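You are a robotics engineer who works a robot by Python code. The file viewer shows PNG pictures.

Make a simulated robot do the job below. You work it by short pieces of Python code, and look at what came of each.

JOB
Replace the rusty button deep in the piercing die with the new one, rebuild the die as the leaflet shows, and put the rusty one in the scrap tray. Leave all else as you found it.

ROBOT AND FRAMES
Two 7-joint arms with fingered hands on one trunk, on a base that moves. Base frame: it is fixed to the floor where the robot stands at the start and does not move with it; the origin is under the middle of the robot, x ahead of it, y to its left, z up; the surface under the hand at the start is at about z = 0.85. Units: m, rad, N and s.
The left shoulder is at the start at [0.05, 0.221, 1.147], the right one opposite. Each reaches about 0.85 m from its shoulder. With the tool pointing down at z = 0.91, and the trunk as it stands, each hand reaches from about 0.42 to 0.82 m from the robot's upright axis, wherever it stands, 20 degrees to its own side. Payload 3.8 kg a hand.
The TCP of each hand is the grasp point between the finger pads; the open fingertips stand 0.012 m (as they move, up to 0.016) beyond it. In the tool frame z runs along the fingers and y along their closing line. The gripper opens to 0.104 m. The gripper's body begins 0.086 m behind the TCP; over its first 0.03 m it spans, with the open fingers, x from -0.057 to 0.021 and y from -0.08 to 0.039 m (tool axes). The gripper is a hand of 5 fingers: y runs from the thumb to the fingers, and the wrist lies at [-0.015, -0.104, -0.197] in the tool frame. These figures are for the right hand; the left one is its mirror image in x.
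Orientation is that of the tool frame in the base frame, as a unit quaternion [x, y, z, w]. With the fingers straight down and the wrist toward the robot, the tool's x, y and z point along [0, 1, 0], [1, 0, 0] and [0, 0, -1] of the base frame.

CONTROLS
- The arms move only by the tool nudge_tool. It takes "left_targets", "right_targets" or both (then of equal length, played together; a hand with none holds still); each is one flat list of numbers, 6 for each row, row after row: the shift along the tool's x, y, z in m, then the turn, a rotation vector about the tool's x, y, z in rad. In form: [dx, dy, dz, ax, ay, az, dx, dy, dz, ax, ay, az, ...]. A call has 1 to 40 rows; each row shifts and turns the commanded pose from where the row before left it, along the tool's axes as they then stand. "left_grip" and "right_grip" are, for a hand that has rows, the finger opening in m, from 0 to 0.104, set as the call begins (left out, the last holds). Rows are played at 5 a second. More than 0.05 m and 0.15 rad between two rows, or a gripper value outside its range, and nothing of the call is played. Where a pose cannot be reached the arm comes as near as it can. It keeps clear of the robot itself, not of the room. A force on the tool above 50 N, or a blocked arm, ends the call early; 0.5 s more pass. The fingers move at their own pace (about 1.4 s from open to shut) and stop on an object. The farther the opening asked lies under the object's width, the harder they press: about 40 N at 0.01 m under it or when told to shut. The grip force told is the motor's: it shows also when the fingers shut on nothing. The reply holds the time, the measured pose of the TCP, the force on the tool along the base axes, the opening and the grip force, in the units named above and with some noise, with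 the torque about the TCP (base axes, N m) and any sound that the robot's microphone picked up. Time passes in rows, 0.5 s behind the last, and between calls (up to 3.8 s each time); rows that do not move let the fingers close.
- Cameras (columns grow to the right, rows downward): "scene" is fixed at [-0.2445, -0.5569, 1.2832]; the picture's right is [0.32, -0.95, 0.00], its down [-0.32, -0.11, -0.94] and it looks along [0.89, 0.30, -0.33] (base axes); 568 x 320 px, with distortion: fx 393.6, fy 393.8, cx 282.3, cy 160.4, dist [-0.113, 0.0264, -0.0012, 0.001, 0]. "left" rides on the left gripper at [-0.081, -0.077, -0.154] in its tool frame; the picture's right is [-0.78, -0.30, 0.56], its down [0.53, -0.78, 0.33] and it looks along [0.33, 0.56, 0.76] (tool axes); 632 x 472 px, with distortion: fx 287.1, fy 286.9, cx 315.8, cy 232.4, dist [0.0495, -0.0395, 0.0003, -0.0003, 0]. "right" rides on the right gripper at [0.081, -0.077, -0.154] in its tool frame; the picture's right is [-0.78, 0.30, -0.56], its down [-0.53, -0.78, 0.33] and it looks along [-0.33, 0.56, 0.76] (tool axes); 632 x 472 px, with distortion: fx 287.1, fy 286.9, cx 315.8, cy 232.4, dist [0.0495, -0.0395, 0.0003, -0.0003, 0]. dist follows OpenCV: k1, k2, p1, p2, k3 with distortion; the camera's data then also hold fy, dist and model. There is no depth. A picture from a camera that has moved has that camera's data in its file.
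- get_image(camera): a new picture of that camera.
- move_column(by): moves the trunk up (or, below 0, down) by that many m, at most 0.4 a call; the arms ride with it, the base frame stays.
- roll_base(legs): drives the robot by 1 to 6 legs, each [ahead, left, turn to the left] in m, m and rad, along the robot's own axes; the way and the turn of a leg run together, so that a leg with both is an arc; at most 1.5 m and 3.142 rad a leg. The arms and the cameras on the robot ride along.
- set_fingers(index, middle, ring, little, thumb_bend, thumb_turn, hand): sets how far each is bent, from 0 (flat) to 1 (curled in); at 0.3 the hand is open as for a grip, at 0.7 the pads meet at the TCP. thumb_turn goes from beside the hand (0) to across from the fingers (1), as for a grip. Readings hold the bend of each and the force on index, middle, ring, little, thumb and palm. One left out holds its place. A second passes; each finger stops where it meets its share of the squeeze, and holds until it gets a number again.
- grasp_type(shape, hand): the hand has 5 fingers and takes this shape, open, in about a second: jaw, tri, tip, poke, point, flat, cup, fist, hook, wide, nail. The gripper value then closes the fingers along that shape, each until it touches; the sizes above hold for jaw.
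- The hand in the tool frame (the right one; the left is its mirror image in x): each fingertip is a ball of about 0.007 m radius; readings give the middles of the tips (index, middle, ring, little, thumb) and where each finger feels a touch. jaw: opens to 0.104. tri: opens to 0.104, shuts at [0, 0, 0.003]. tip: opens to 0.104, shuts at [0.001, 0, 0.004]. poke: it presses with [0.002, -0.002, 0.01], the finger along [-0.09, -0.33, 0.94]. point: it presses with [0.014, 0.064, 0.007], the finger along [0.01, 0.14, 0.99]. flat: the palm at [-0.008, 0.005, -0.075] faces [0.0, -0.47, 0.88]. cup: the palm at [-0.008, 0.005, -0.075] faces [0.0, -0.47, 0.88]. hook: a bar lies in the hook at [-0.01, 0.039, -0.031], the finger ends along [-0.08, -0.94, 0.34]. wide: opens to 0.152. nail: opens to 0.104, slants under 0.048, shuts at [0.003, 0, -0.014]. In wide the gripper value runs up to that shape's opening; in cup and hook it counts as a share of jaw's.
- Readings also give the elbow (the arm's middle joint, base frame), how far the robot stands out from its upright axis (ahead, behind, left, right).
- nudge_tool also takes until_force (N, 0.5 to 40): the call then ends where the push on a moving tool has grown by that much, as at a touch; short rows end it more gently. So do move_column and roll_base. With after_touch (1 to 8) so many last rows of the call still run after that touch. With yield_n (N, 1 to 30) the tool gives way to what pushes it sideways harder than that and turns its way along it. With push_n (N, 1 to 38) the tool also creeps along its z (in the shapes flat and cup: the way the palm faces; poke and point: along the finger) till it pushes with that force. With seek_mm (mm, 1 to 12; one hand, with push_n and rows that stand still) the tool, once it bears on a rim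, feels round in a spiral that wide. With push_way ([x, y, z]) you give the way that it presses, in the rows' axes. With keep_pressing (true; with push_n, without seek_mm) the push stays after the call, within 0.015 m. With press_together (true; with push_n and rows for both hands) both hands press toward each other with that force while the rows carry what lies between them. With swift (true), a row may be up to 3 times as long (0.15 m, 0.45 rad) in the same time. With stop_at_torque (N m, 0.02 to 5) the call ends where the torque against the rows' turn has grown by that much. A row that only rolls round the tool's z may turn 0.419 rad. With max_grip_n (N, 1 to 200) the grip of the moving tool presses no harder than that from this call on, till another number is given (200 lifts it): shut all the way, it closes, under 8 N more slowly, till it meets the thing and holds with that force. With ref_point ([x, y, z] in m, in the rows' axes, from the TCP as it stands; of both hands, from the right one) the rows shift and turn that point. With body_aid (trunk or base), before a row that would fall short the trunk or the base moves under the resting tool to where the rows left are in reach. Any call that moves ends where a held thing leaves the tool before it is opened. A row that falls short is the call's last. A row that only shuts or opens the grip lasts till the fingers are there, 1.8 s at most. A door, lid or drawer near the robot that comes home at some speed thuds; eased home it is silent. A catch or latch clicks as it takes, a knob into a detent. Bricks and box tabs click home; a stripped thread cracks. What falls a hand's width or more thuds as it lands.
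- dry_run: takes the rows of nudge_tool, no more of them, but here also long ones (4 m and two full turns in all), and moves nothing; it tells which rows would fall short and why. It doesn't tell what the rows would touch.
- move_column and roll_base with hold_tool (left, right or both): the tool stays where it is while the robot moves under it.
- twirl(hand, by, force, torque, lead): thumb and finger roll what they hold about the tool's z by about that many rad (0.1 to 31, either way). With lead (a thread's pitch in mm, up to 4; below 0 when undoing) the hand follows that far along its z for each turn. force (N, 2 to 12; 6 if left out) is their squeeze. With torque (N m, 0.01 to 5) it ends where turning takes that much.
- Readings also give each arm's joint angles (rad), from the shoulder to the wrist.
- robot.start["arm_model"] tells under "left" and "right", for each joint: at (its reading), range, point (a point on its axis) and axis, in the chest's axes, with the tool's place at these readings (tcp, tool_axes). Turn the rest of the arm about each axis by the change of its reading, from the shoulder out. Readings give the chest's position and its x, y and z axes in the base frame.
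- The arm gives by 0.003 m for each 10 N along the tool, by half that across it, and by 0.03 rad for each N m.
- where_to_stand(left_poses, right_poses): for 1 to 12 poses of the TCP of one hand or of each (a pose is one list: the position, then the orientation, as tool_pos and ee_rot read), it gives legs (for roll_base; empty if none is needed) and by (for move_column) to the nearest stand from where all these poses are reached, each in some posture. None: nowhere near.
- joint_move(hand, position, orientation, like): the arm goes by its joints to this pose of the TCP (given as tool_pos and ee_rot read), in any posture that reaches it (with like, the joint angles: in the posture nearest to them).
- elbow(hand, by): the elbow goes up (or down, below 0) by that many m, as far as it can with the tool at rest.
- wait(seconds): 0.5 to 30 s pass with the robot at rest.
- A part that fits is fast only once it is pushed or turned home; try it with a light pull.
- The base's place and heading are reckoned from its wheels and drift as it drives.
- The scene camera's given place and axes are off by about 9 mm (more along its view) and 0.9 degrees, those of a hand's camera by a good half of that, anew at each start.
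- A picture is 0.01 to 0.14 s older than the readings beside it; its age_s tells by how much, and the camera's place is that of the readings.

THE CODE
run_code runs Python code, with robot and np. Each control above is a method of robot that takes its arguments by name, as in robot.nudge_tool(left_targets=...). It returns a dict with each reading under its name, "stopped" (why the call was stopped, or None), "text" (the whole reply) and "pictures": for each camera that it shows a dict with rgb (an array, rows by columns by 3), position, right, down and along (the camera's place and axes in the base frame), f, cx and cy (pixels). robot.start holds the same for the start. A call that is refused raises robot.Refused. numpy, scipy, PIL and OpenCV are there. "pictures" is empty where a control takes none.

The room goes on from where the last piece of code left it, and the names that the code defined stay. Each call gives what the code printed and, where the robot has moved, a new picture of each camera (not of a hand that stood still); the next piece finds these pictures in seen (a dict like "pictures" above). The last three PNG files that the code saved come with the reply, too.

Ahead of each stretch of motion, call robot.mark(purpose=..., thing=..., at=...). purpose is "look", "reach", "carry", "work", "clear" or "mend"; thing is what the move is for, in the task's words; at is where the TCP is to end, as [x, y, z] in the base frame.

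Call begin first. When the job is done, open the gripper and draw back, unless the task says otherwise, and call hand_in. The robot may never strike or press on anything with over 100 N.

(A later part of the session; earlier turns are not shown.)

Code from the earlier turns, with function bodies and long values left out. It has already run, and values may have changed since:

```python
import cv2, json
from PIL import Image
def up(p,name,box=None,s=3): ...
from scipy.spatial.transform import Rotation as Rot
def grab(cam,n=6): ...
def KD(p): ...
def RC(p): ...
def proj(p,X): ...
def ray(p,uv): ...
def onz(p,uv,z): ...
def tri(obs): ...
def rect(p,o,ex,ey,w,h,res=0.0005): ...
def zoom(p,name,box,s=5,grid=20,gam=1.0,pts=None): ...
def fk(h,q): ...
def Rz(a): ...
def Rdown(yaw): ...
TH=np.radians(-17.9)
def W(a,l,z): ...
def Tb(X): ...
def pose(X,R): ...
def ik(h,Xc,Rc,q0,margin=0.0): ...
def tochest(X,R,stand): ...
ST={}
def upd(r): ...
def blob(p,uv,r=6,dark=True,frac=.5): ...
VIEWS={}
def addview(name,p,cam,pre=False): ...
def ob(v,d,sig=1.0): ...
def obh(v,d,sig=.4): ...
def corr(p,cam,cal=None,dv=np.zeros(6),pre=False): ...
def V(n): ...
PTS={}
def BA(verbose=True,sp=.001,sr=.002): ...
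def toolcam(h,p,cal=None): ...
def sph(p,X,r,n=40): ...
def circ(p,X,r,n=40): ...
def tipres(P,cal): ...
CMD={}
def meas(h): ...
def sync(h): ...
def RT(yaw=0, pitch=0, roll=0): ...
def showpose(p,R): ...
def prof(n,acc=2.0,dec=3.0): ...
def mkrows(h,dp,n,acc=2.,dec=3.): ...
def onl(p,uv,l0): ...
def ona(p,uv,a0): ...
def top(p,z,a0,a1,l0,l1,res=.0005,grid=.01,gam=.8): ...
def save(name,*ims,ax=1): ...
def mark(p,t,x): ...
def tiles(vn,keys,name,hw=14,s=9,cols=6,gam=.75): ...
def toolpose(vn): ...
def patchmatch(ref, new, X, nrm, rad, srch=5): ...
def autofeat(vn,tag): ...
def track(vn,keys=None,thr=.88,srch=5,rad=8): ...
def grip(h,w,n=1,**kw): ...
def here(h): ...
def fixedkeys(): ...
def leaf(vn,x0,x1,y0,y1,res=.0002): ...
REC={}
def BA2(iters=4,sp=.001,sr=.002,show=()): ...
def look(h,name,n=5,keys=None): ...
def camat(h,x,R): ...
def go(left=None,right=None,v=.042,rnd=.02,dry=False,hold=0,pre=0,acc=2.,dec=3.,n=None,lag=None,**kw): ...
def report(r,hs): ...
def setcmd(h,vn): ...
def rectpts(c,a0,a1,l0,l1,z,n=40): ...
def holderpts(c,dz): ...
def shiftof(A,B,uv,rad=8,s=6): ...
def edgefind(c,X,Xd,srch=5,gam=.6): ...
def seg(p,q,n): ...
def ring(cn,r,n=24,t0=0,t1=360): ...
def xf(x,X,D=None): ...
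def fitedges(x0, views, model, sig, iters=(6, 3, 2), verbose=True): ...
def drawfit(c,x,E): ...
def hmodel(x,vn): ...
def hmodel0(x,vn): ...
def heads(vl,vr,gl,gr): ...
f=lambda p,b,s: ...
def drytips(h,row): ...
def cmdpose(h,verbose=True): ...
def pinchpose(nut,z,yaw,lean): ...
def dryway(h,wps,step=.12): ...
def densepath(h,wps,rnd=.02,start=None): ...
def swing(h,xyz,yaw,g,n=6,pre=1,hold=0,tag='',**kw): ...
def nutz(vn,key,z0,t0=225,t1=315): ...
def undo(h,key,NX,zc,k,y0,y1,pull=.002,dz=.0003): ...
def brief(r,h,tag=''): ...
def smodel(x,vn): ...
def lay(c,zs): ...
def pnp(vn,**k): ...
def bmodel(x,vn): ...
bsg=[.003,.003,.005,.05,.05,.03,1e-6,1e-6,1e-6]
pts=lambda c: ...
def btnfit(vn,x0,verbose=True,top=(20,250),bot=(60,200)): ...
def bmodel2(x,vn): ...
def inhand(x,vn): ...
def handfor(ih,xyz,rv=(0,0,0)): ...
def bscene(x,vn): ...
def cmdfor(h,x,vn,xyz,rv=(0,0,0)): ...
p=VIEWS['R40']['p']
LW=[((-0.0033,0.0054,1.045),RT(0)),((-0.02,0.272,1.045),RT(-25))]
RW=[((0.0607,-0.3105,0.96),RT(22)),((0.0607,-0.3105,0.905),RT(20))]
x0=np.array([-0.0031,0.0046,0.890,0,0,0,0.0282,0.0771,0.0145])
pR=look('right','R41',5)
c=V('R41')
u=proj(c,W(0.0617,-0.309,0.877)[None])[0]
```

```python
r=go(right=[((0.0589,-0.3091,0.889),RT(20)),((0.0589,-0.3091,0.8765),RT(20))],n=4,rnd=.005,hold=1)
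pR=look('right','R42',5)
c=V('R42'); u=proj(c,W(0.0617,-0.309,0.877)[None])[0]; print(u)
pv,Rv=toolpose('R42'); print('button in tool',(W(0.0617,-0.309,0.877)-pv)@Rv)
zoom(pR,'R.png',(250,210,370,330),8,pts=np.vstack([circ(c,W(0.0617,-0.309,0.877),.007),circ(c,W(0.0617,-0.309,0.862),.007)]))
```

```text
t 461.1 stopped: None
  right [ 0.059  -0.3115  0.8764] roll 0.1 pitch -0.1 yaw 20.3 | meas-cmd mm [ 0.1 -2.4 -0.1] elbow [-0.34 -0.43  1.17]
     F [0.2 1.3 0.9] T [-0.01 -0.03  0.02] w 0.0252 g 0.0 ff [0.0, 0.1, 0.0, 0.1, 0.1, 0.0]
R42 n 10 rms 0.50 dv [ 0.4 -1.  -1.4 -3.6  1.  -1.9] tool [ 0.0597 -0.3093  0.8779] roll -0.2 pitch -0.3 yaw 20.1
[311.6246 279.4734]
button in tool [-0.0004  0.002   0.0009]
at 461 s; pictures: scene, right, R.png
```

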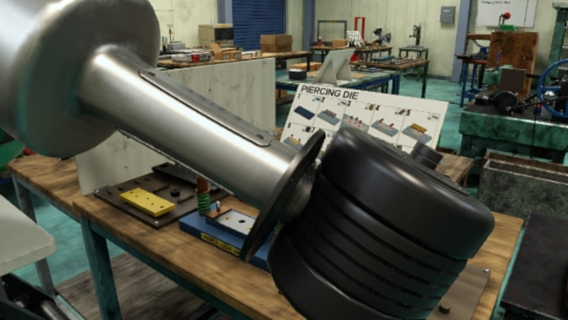

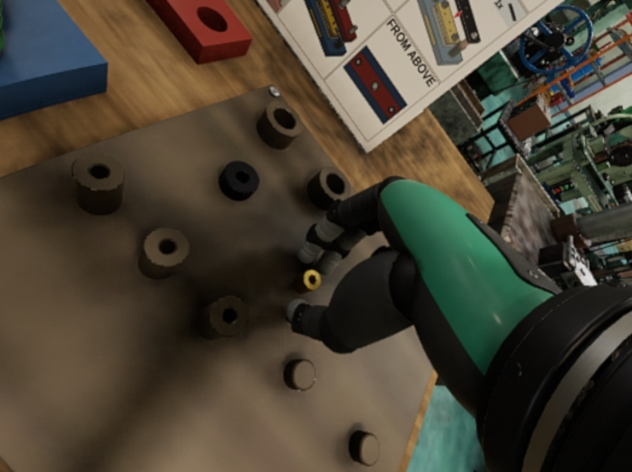

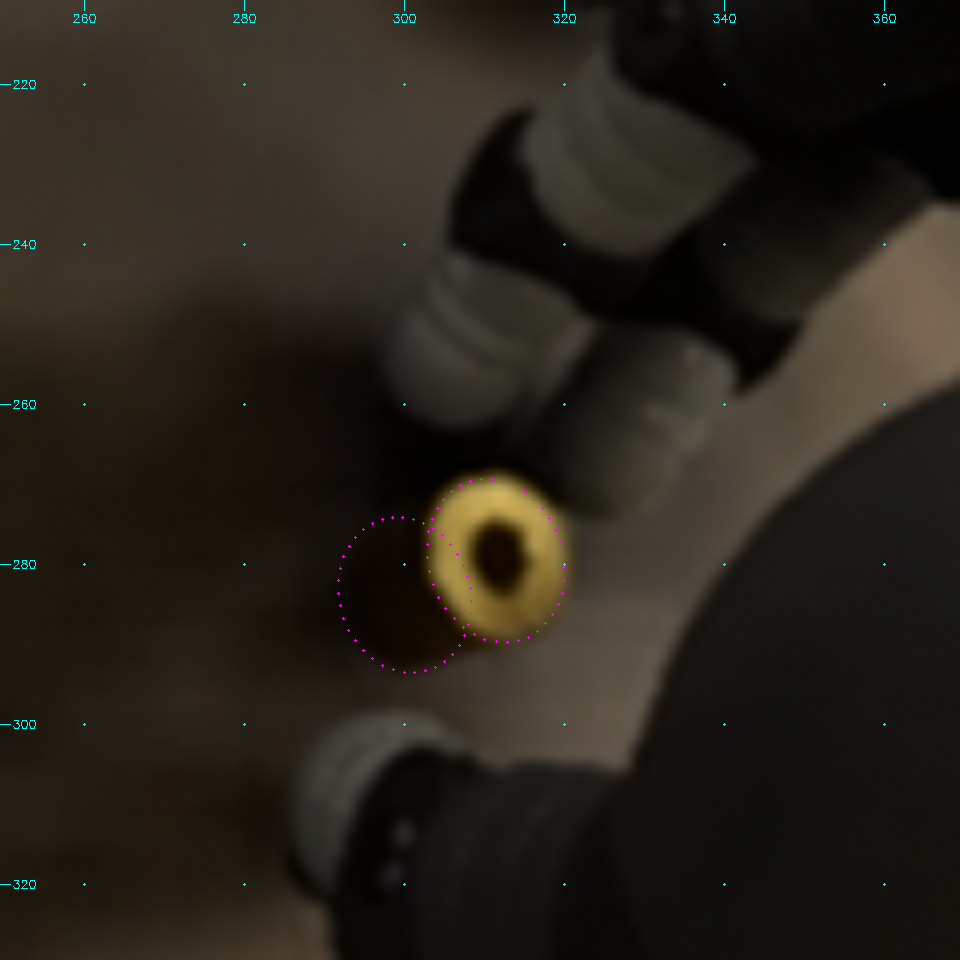

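```python
r=grip('right',0.0,1,max_grip_n=5)
pR=look('right','R43',5)
c=V('R43')
zoom(pR,'R.png',(250,210,370,330),8,gam=.6,pts=np.vstack([circ(c,W(0.0617,-0.309,0.877),.007),circ(c,W(0.0617,-0.309,0.862),.007)]))
```

```text
t 462.4 stopped: None
   right_mean force : [0.22 0.16 0.28]
   right_touch : [[0.0051, 0.005, 0.0045], [-0.0052, 0.0037, 0.0044], None, None, [0.0007, -0.0058, 0.0031]]
  right [ 0.0582 -0.3109  0.8769] roll -0.1 pitch -0.1 yaw 20.3 | meas-cmd mm [-0.7 -1.8  0.4] elbow [-0.34 -0.43  1.18]
     F [ 0.2  0.4 -0.3] T [ 0.   -0.01  0.02] w 0.0058 g 3.4 ff [2.0, 2.9, 0.1, 0.0, 4.2, 0.0]
     tips [[0.008, 0.0096, 0.0049], [-0.0092, 0.0085, 0.0039], [-0.0248, -0.0068, -0.0563], [-0.0356, -0.0079, -0.0625], [0.0004, -0.0117, 0.0035]]
R43 n 10 rms 0.54 dv [ 0.4 -0.9 -1.4 -2.8  0.9 -2.2] tool [ 0.0598 -0.3094  0.8785] roll -0.2 pitch -0.3 yaw 20.1
at 462 s; pictures: scene, right, R.png
```

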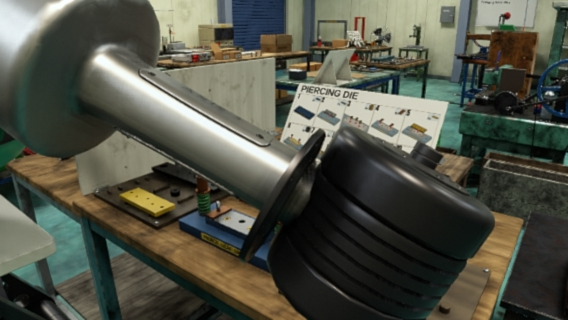

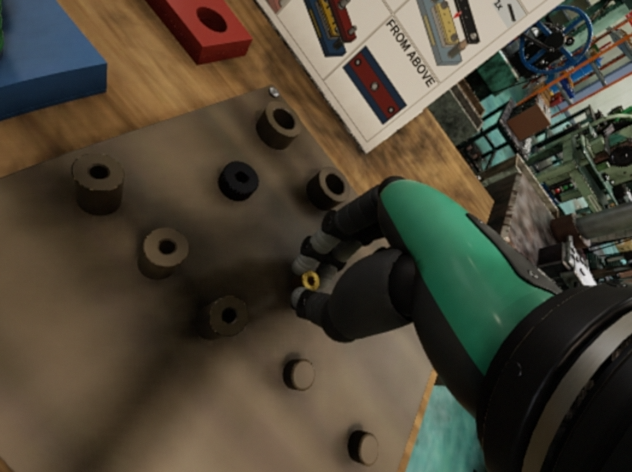

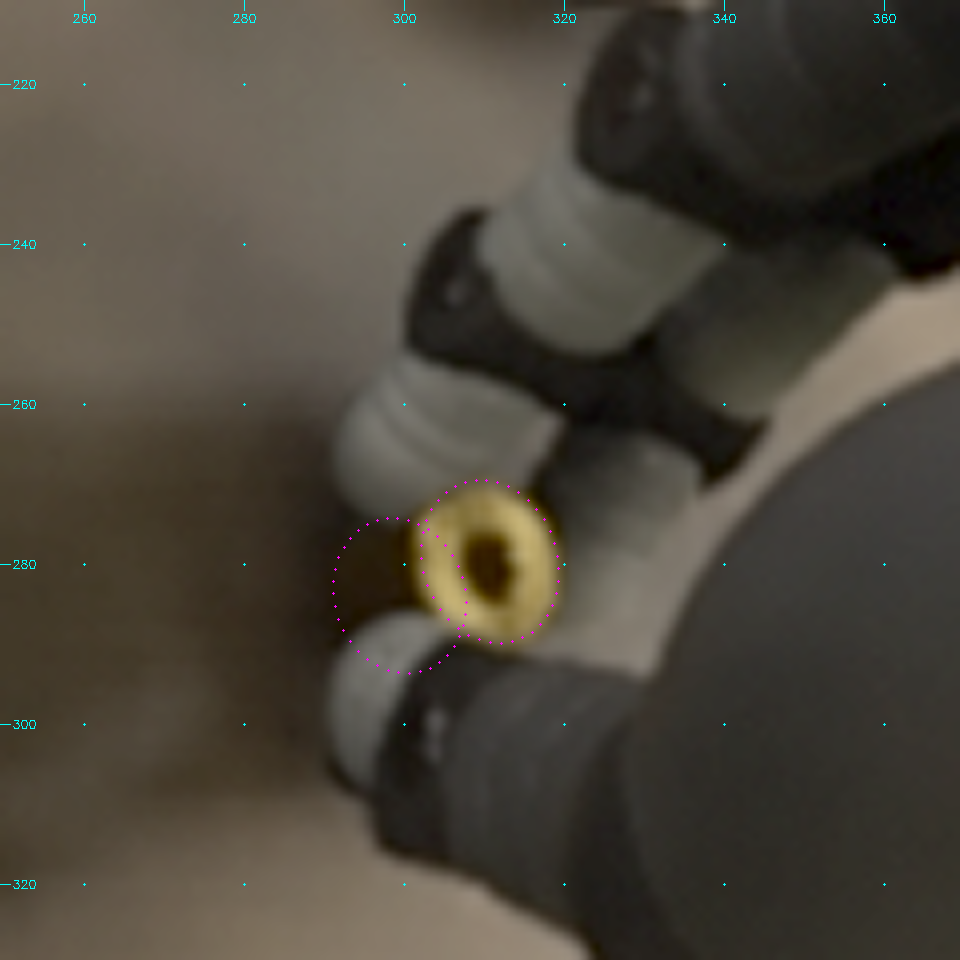

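```python
REC['btn_pick']=dict(vis=toolpose('R43'),cmd=CMD['right'])
mark('carry','new button',(-0.0005,0.003,0.902))
RW=[((0.0589,-0.3091,0.93),RT(20)),((0.04,-0.24,1.045),RT(20)),((-0.0005,0.003,1.045),RT(20)),((-0.0005,0.003,0.912),RT(20))]
r=go(right=RW,rnd=.04,acc=3,dec=4,hold=1)
pR=look('right','R44',5); pL=look('left','L47',6); pS=grab('scene',8); VIEWS['S16']=dict(p=pS,cam='scene',pre=False,obs={})
c=V('R44'); pv,Rv=toolpose('R44'); p0,R0=toolpose('R43')
bt=(W(0.0617,-0.309,0.877)-p0)@R0; B=pv+Rv@bt; print('expected top',Tb(B))
zoom(pR,'R.png',(250,210,370,330),8,gam=.6,pts=np.vstack([circ(c,B,.007),circ(c,B-[0,0,.0155],.007),circ(c,W(0.002,0.0045,0.89),.0074)]))
cl=V('L47'); u=proj(cl,B[None])[0].astype(int)
zoom(pL,'L.png',(u[0]-40,u[1]-40,u[0]+40,u[1]+40),12,gam=.7,pts=np.vstack([circ(cl,B,.007),circ(cl,B-[0,0,.0155],.007),circ(cl,W(0.002,0.0045,0.89),.0074)]))
cs=V('S16');u=proj(cs,B[None])[0].astype(int)
zoom(pS,'S.png',(u[0]-30,u[1]-30,u[0]+30,u[1]+30),14,gam=.7,pts=np.vstack([circ(cs,B,.007,20),circ(cs,B-[0,0,.0155],.007,20),circ(cs,W(0.002,0.0045,0.89),.0074,20)]))
```

```text
t 466.6 stopped: None
   right_touch : [[0.0061, 0.0054, 0.0043], [-0.0052, 0.0036, 0.0043], None, None, [0.0014, -0.006, 0.0026]]
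  right [0.0004 0.0013 0.9098] roll -0.1 pitch -0.1 yaw 20.3 | meas-cmd mm [ 0.9 -1.7 -2.2] elbow [-0.27 -0.33  1.11]
     F [-0.2  0.5 -0.8] T [-0.01 -0.01  0.01] w 0.005 g 5.4 ff [2.8, 3.0, 0.0, 0.0, 4.5, 0.1]
R44 n 23 rms 0.24 dv [-0.5 -0.4  0.   0.1  0.7  0.1] tool [0.0008 0.0032 0.9107] roll -0.0 pitch -0.2 yaw 20.1
L47 n 19 rms 0.27 dv [-1.1  0.4  0.2  0.6  2.4  1.1] tool [-0.0195  0.2724  1.0454] roll 0.2 pitch -0.1 yaw -25.1
expected top [0.0028 0.0036 0.9092]
at 467 s; pictures: scene, right, R.png, L.png, S.png
```

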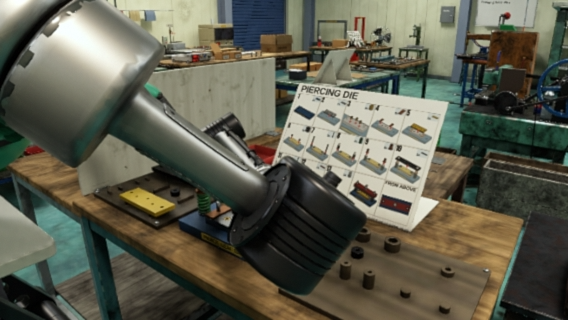

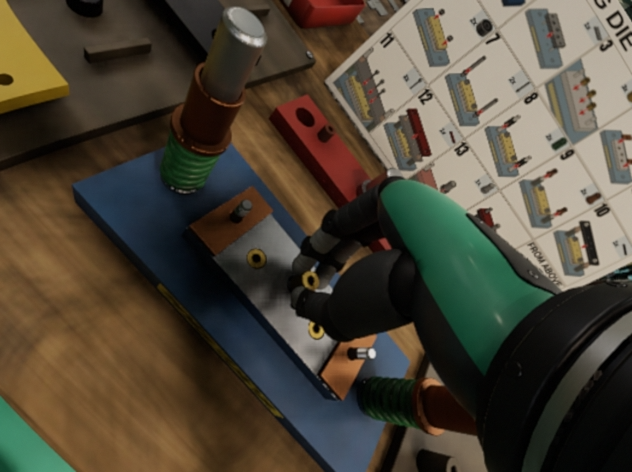

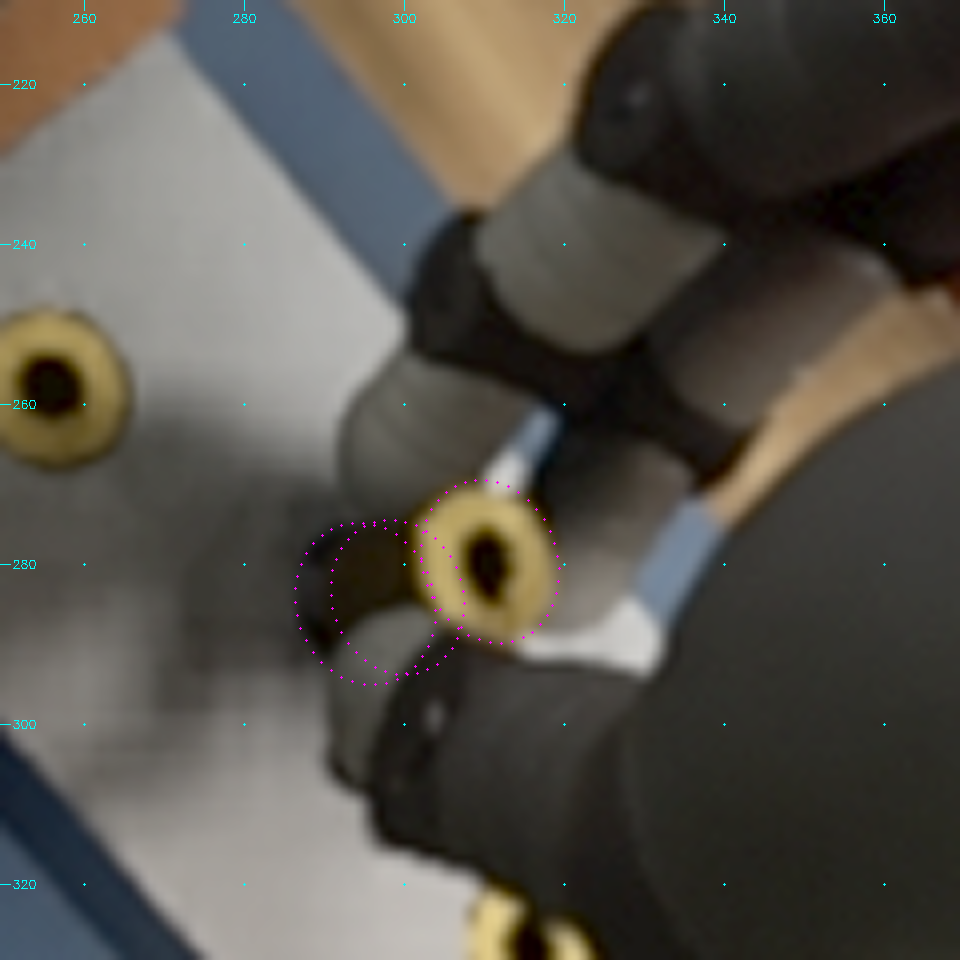

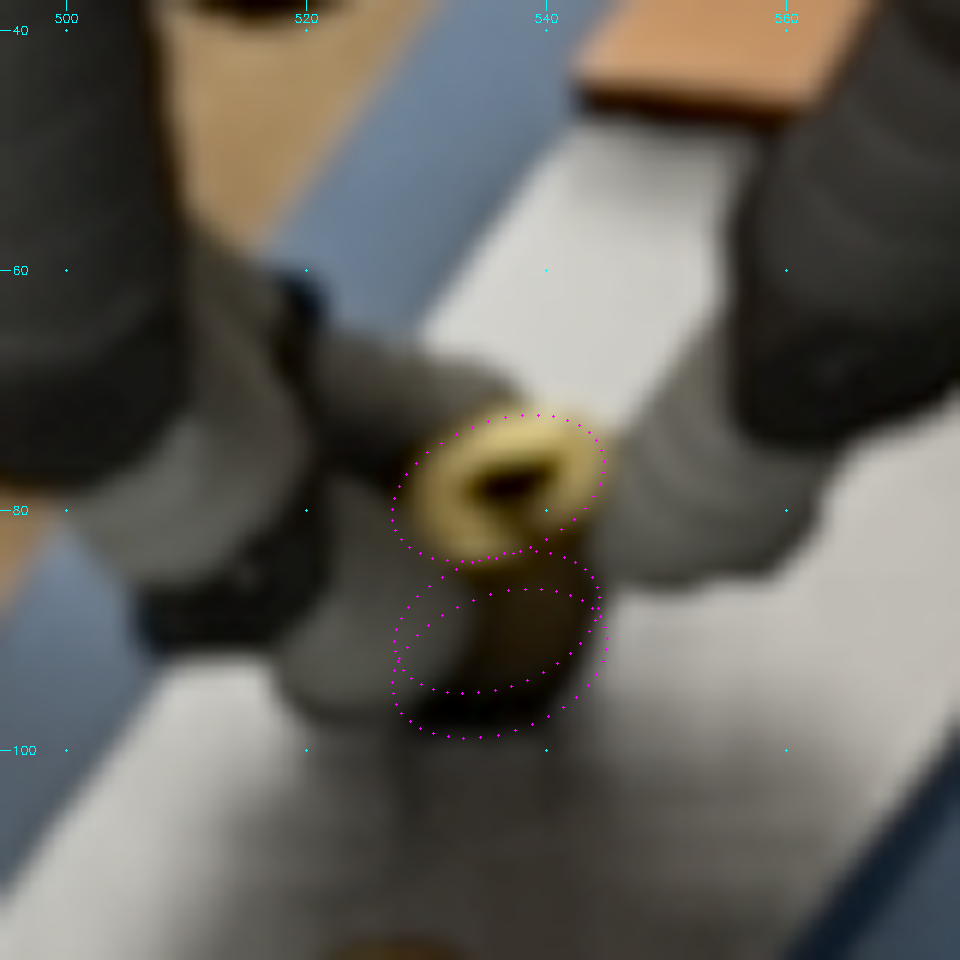

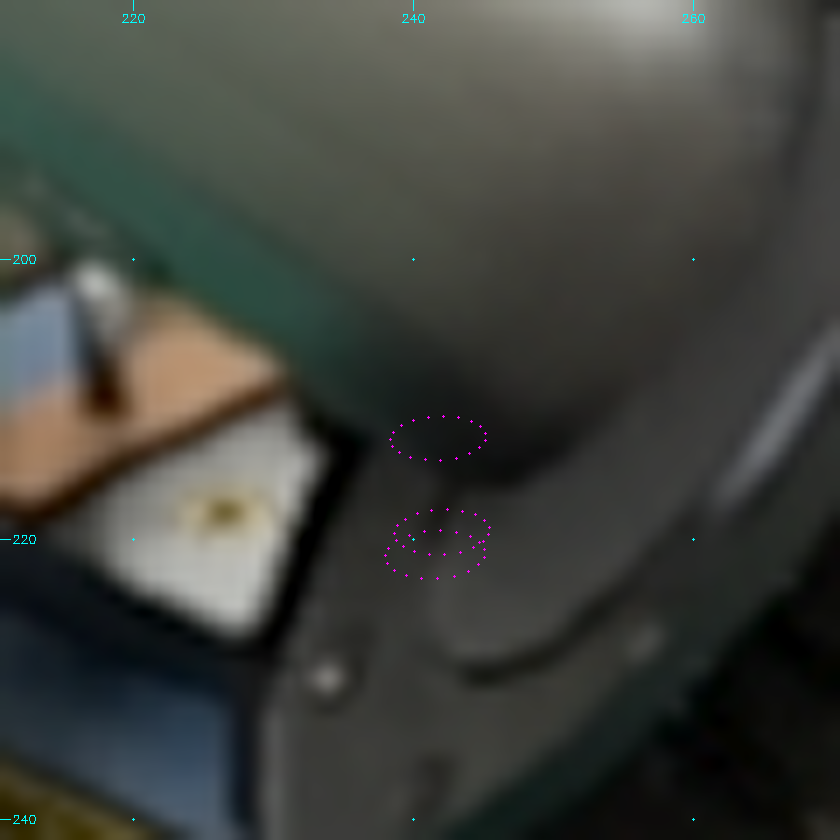

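```python
r=go(right=[((-0.0009,0.0037,0.9105),None),((-0.0009,0.0037,0.9015),None)],v=.002,rnd=.0005,hold=1,until_force=2.5)
def btnview(nr,nl):
    pR=look('right',nr,5); pL=look('left',nl,6)
    c=V(nr); pv,Rv=toolpose(nr); B=pv+Rv@bt; print('expected top',Tb(B))
    zoom(pR,'R.png',(250,210,370,330),8,gam=.6,pts=np.vstack([circ(c,B,.007),circ(c,W(0.002,0.0045,0.89),.0074)]))
    cl=V(nl); u=proj(cl,B[None])[0].astype(int)
    zoom(pL,'L.png',(u[0]-40,u[1]-40,u[0]+40,u[1]+40),12,gam=.7,pts=np.vstack([circ(cl,B,.007),circ(cl,W(0.002,0.0045,0.89),.0074)]))
btnview('R45','L48')
```

```text
t 468.5 stopped: stopped in row 7 (right hand): the force on the tool changed by as much as was asked; the commanded pose now lies on the row's line, as far along as the tool got
   right_touch : [[0.0056, 0.0054, 0.0038], [-0.0052, 0.0033, 0.0022], None, None, [0.0005, -0.0055, 0.0025]]
  right [0.0002 0.004  0.9049] roll 0.1 pitch -0.1 yaw 20.3 | meas-cmd mm [1.1 0.3 3.4] elbow [-0.27 -0.32  1.11]
     F [-0.5 -0.4  2.2] T [-0.01 -0.    0.  ] w 0.0064 g 5.3 ff [2.5, 2.7, 0.0, 0.0, 5.1, 0.0]
R45 n 23 rms 0.27 dv [-0.9  0.2  0.2  0.7  1.5  0.6] tool [0.0006 0.0044 0.905 ] roll -0.0 pitch -0.1 yaw 20.1
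L48 n 19 rms 0.27 dv [-1.   0.1  0.2  0.3  2.   1.2] tool [-0.0196  0.2722  1.0454] roll 0.2 pitch -0.1 yaw -25.1
expected top [0.0026 0.0048 0.9035]
at 468 s; pictures: scene, right, R.png, L.png
```

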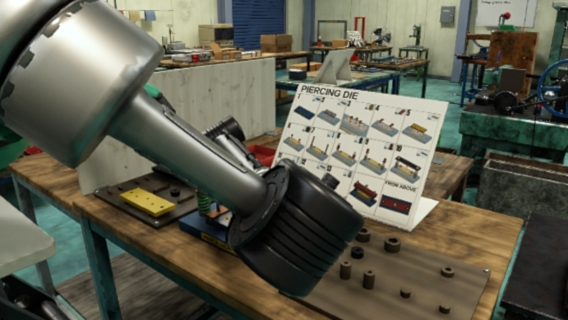

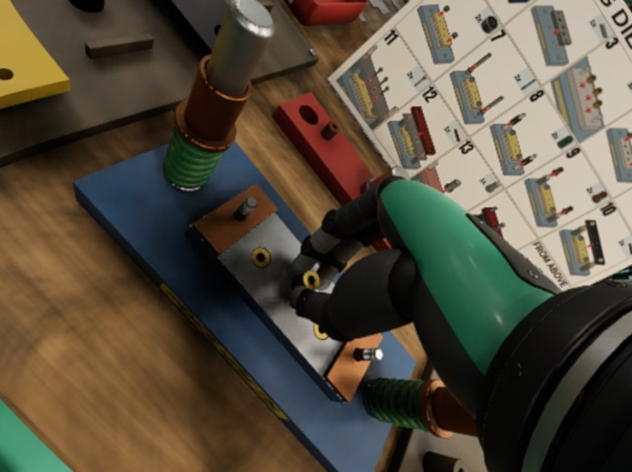

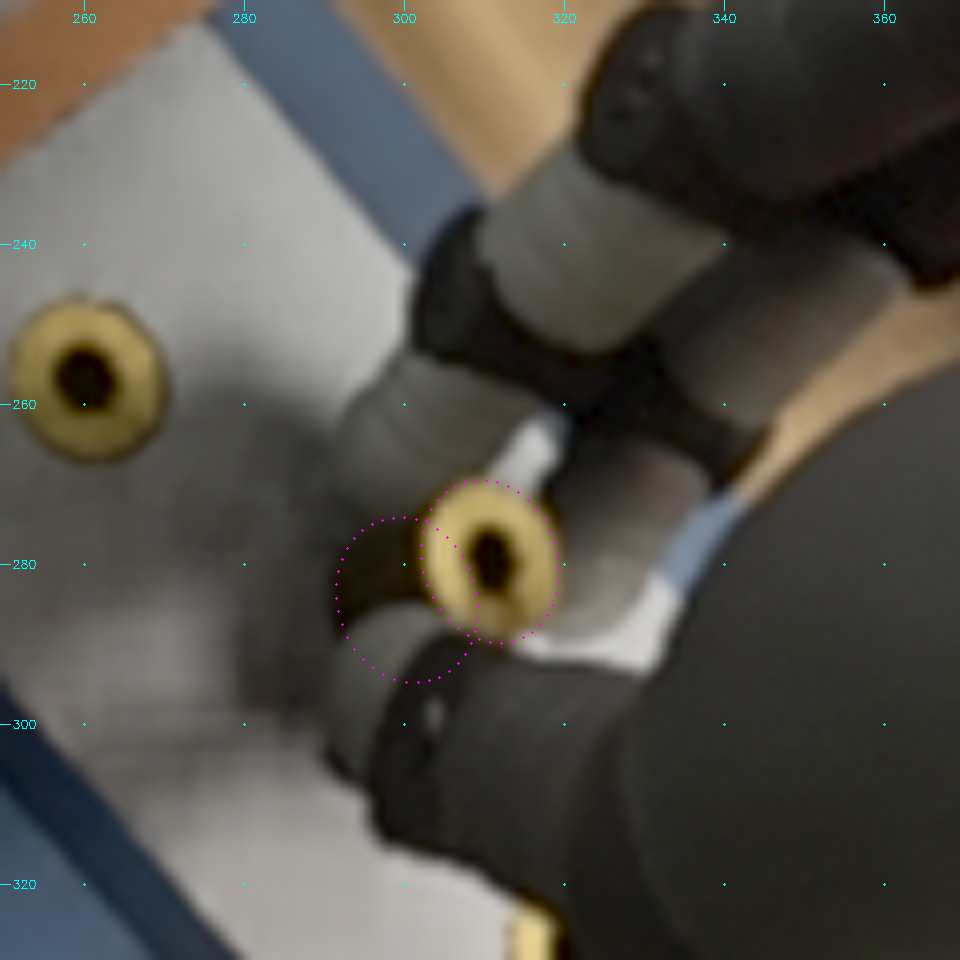

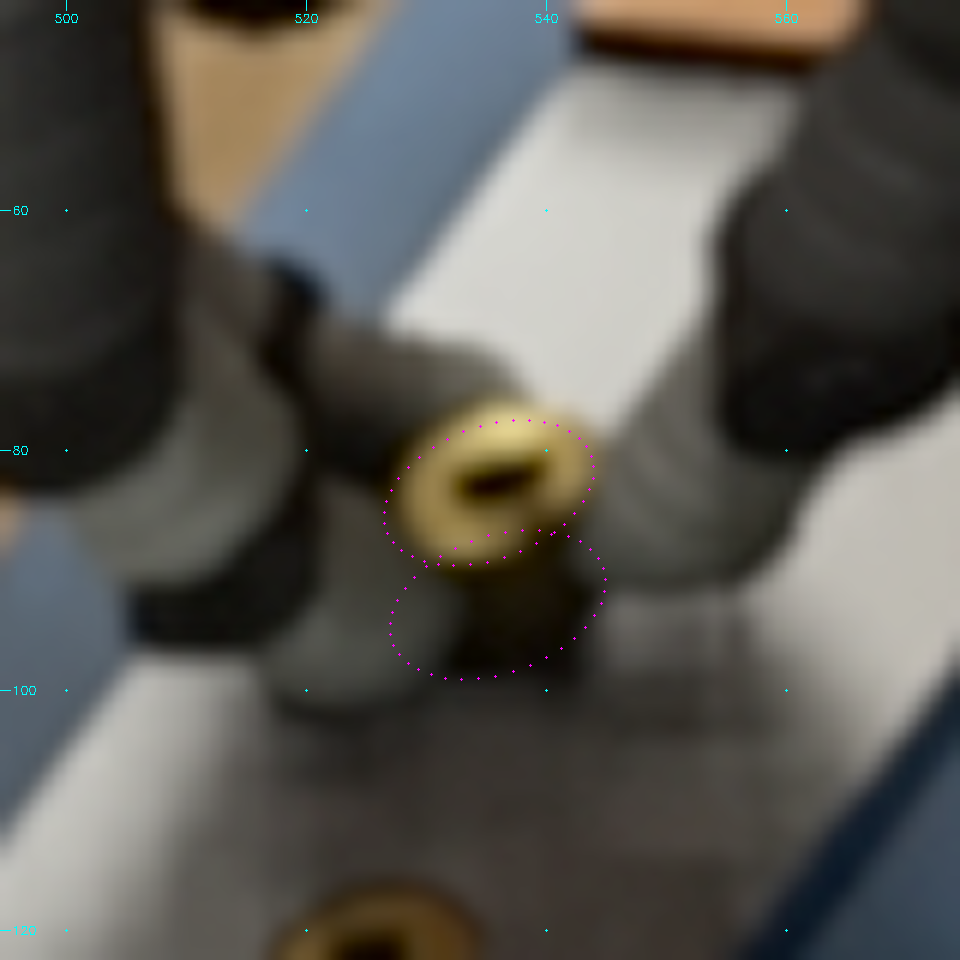

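```python
CMD['right']=cmdpose('right')
def topfit(views,x0):
    m=lambda x,v:[ring((0,0,0),x[6],24)]
    return fitedges(np.r_[x0,0,0,0,0.007],views,m,[.003,.003,.003,.15,.15,1e-6,.0003],iters=(2,1.5,1.5)),m
for nr,nl,z in (('R44','L47',.909),('R45','L48',.9045)):
    xb,m=topfit({nr:V(nr),nl:V(nl)},(0.0024,0.004,z))
    xo,m=topfit({nr:V(nr),nl:V(nl)},(-0.008,0.0378,0.89))
xh,m=topfit({'L45':V('L45'),'L46':V('L46')},(0.002,0.0045,0.89))
xh,m=topfit({'L45':V('L45'),'L46':V('L46')},(-0.008,0.0378,0.89))
pR=VIEWS['R45']['p']; pL=VIEWS['L48']['p']
zoom(pR,'R.png',(280,255,330,305),18,gam=.4)
zoom(pL,'L.png',(510,65,560,115),18,gam=.4)
```

```text
right cmd [-0.0005  0.0024  0.905 ] roll -0.2 pitch -0.1 yaw 20.0 | meas [0.0002 0.004  0.9049] roll 0.1 pitch -0.1 yaw 20.3 [1.0001 1.0001 1.    ]
fit pos [0.0019 0.0039 0.9099] rot deg [-6.27  0.91 -0.  ] extra [0.0064] | n 40 med 0.18 out 0 sd [ 0.3  0.3  0.5 41.7 47.9  0.   0.2]
fit pos [-0.0073  0.0372  0.8897] rot deg [-5.07 -4.49  0.  ] extra [0.0071] | n 39 med 0.19 out 0 sd [ 0.2  0.1  0.3 46.7 60.3  0.   0.1]
fit pos [0.0019 0.0047 0.9049] rot deg [-6.69  2.98 -0.  ] extra [0.0067] | n 39 med 0.19 out 0 sd [ 0.3  0.2  0.5 42.9 42.3  0.   0.1]
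fit pos [-0.0077  0.0382  0.8913] rot deg [-2.13  3.12 -0.  ] extra [0.0072] | n 37 med 0.21 out 1 sd [ 0.2  0.2  0.4 50.  43.2  0.   0.1]
fit pos [0.0021 0.0045 0.8898] rot deg [ 2.01 -0.11 -0.  ] extra [0.0069] | n 48 med 0.12 out 0 sd [ 0.1  0.1  0.1 24.2 38.4  0.   0.1]
fit pos [-0.0076  0.0376  0.8897] rot deg [-5.95 -5.89 -0.  ] extra [0.0075] | n 44 med 0.15 out 0 sd [ 0.1  0.1  0.2 24.5 41.9  0.   0.1]
at 468 s; pictures: scene, R.png, L.png
```

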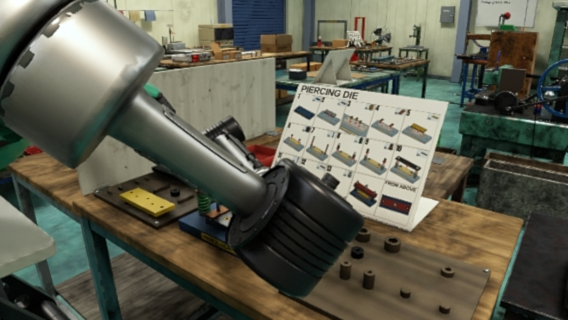

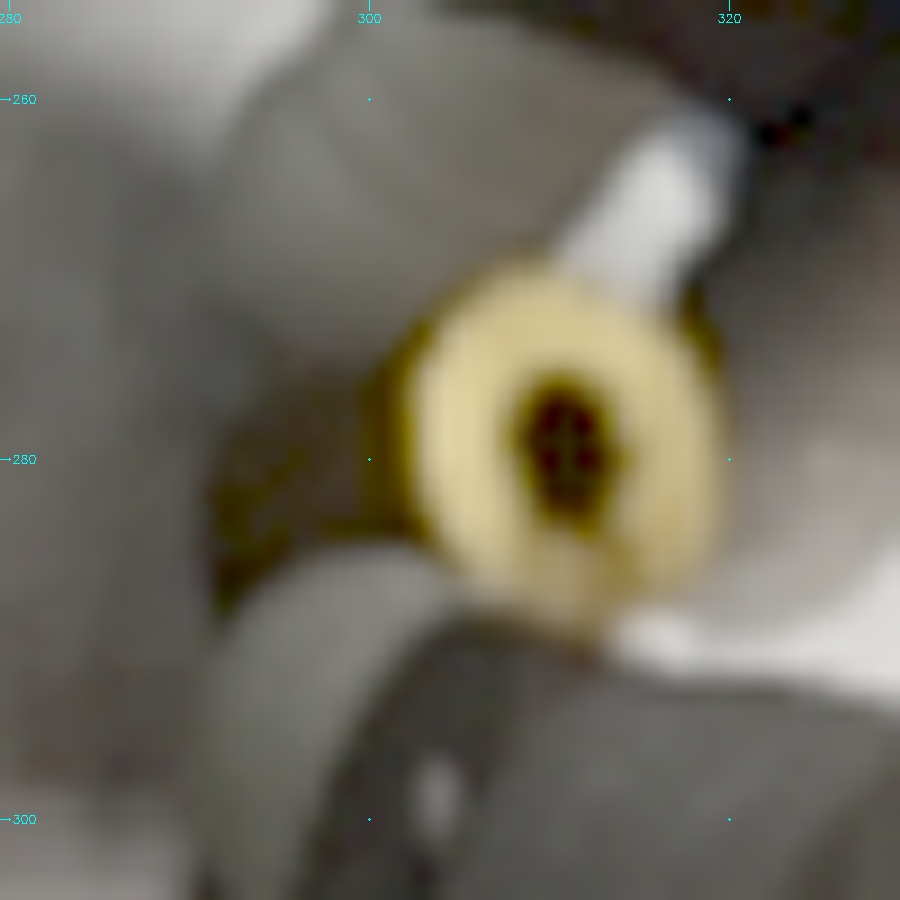

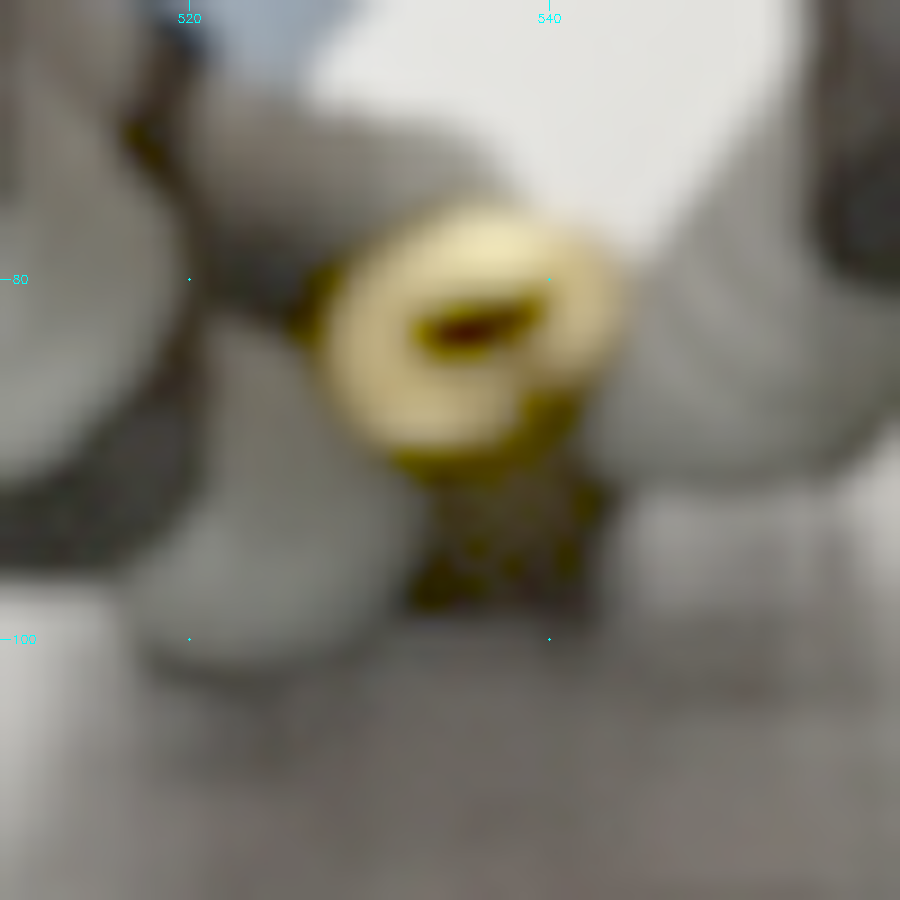

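```python
pR=look('right','R46',20); pL=look('left','L49',20)
def enh(p,box,lo,hi,s=14,pts=None):
    x0,y0,x1,y1=box; im=p['f32'][y0:y1,x0:x1]; im=np.clip((im-lo)/(hi-lo),0,1)**.7*255
    im=cv2.resize(im.astype(np.uint8),None,fx=s,fy=s,interpolation=cv2.INTER_CUBIC)
    if pts is not None:
        for u,v in pts: cv2.circle(im,(int((u-x0+.5)*s),int((v-y0+.5)*s)),1,(255,0,255),-1)
    return im
ims=[]
for n_,B in (('R42',W(0.0617,-0.309,0.877)),('R43',W(0.0617,-0.309,0.877)),('R44',W(0.0019,0.0039,0.9099)),('R46',W(0.0019,0.0047,0.9049))):
    c=V(n_); ims.append(enh(VIEWS[n_]['p'],(282,262,326,302),0,90,14,np.vstack([circ(c,B,.007,24),circ(c,B-[0,0,.0155],.007,24)])))
Image.fromarray(np.vstack([np.hstack(ims[:2]),np.hstack(ims[2:])])).save('R.png')
ims=[]
for n_,B in (('L46',W(0.0021,0.0045,0.9055)),('L47',W(0.0019,0.0039,0.9099)),('L49',W(0.0019,0.0047,0.9049))):
    c=V(n_); ims.append(enh(VIEWS[n_]['p'],(520,68,552,108),0,130,15,np.vstack([circ(c,B,.007,24),circ(c,B-[0,0,.0155],.007,24)])))
Image.fromarray(np.hstack(ims)).save('L.png')
```

```text
R46 n 23 rms 0.27 dv [-1.   0.3  0.3  0.9  1.8  0.7] tool [0.0006 0.0044 0.9049] roll -0.0 pitch -0.1 yaw 20.2
L49 n 19 rms 0.27 dv [-1.   0.1  0.2  0.2  2.   1.3] tool [-0.0196  0.2721  1.0454] roll 0.2 pitch -0.1 yaw -25.1
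at 468 s; pictures: R.png, L.png
```

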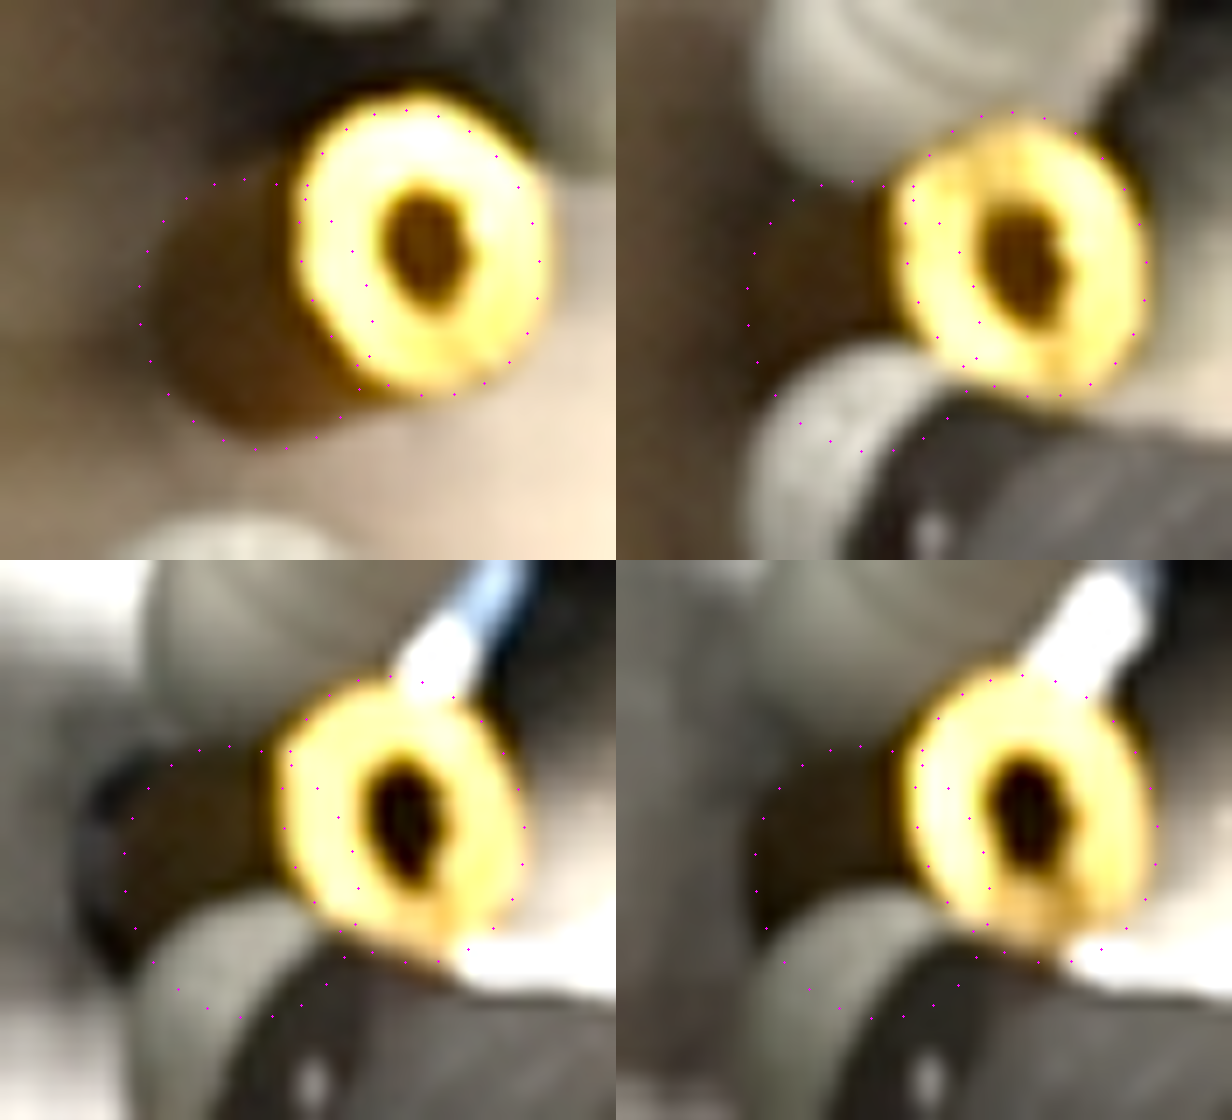

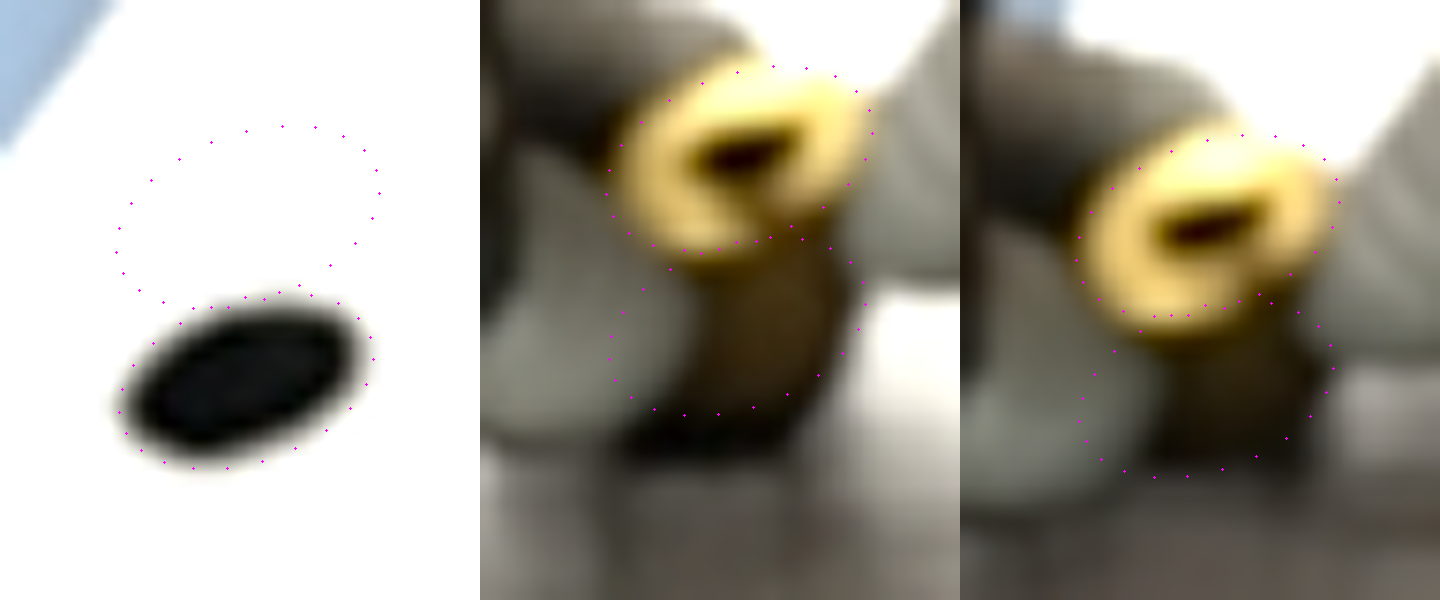

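```python
q=here('right')
Rn=Rz(TH)@Rot.from_euler('xy',[-3.5,-1.0],degrees=True).as_matrix()@Rz(-TH)@CMD['right'][1]
r=go(right=[((q[0],q[1],q[2]+0.0015),Rn)],n=3,hold=1)
def bcheck(nr,nl,z):
    pR=look('right',nr,12); pL=look('left',nl,12)
    xb,m=topfit({nr:V(nr),nl:V(nl)},(0.002,0.0045,z)); B=W(*xb[:3])
    c=V(nr); a=enh(VIEWS[nr]['p'],(282,262,326,302),0,110,15,np.vstack([circ(c,B,.007,24),circ(c,B-[0,0,.0155],.007,24)]))
    c=V(nl); b=enh(VIEWS[nl]['p'],(520,68,552,108),0,150,15,np.vstack([circ(c,B,.007,24),circ(c,B-[0,0,.0155],.007,24)]))
    Image.fromarray(np.hstack([a,b])).save('R.png'); return xb
xb=bcheck('R47','L50',0.9062)
```

```text
t 469.7 stopped: None
   right_touch : [[0.0064, 0.0053, 0.0043], [-0.0045, 0.004, 0.0037], None, None, [-0.0001, -0.0057, 0.0026]]
  right [-0.0007  0.0034  0.9066] roll -3.9 pitch -0.4 yaw 19.8 | meas-cmd mm [-0.2  1.   0.1] elbow [-0.26 -0.32  1.11]
     F [-0.4 -0.2  0.2] T [0.01 0.   0.03] w 0.0063 g 3.2 ff [2.2, 2.3, 0.0, 0.0, 3.7, 0.0]
R47 n 24 rms 0.36 dv [-0.5 -0.2  0.4  0.7  2.2  0.3] tool [0.0003 0.0039 0.9062] roll -4.0 pitch -0.3 yaw 19.6
L50 n 19 rms 0.29 dv [-0.8  0.2  0.6  0.6  1.8  0.9] tool [-0.0192  0.2721  1.045 ] roll 0.2 pitch -0.1 yaw -25.1
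fit pos [0.0007 0.005  0.9079] rot deg [-2.33 -3.45 -0.  ] extra [0.0069] | n 32 med 0.15 out 0 sd [ 0.3  0.3  0.4 42.4 45.7  0.   0.1]
at 470 s; pictures: scene, right, R.png
```

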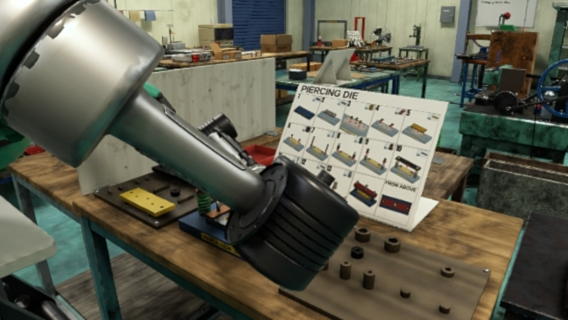

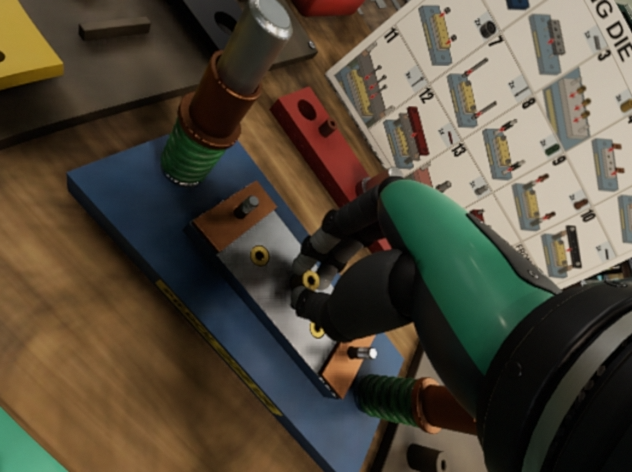

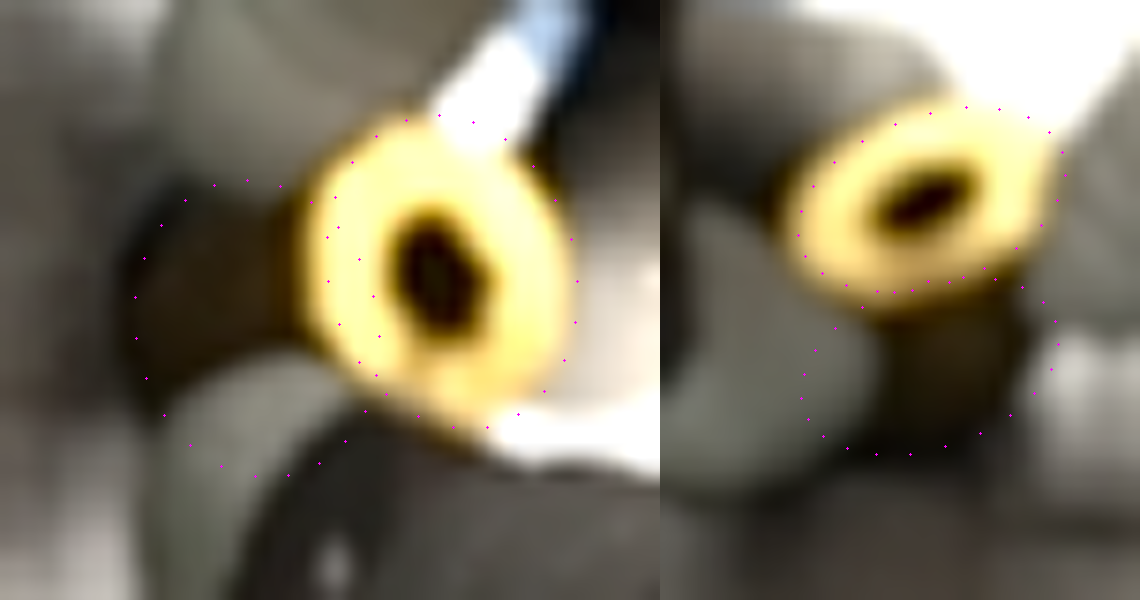

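```python
def bore(nr,nl,X,r=5):
    o=[]
    for n_ in (nr,nl):
        c=V(n_); u=proj(c,W(*X)[None])[0]
        for i in range(2): u=blob(VIEWS[n_]['p'],u,r if n_[0]=='R' else 4)
        o.append((c,u))
    P,e=tri(o); print(nr,nl,np.round(Tb(P),4),e,[np.round(k[1],1) for k in o]); return Tb(P)
for nr,nl,z in (('R44','L47',.909),('R46','L49',.9045),('R47','L50',.906)):
    bore(nr,nl,(0.0019,0.0045,z)); bore(nr,nl,(-0.008,0.0378,0.89))
b=bore('R47','L50',(0.0019,0.0045,.906)); B=W(*b)
c=V('R47'); a=enh(VIEWS['R47']['p'],(282,262,326,302),0,110,15,np.vstack([circ(c,B,.007,24),circ(c,B-[0,0,.0155],.007,24)]))
c=V('L50'); b_=enh(VIEWS['L50']['p'],(520,68,552,108),0,150,15,np.vstack([circ(c,B,.007,24),circ(c,B-[0,0,.0155],.007,24)]))
Image.fromarray(np.hstack([a,b_])).save('R.png')
```

```text
R44 L47 [0.0017 0.0037 0.9095] [array([-0.3,  0.1]), array([-0.1, -0.2])] [array([310.5, 280.3]), array([537.2,  78.4])]
R44 L47 [-0.008   0.0382  0.8902] [array([ 0.2, -0.1]), array([0.1, 0.1])] [array([255.9, 258.2]), array([525.7, 122.6])]
R46 L49 [0.0015 0.0049 0.9048] [array([-0.,  0.]), array([-0., -0.])] [array([311.1, 280. ]), array([536.2,  82.9])]
R46 L49 [-0.0079  0.0382  0.89  ] [array([ 0.6, -0.3]), array([0.3, 0.3])] [array([260.3, 257.2]), array([525.3, 122.6])]
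R47 L50 [0.0013 0.0043 0.9059] [array([ 0.5, -0.1]), array([0.2, 0.3])] [array([310.7, 280.3]), array([537.1,  81.2])]
R47 L50 [-0.0077  0.0382  0.8892] [array([ 0.7, -0.3]), array([0.3, 0.4])] [array([258.9, 255.5]), array([525.4, 123. ])]
R47 L50 [0.0013 0.0043 0.9059] [array([ 0.5, -0.1]), array([0.2, 0.3])] [array([310.7, 280.3]), array([537.1,  81.2])]
at 470 s; pictures: R.png
```

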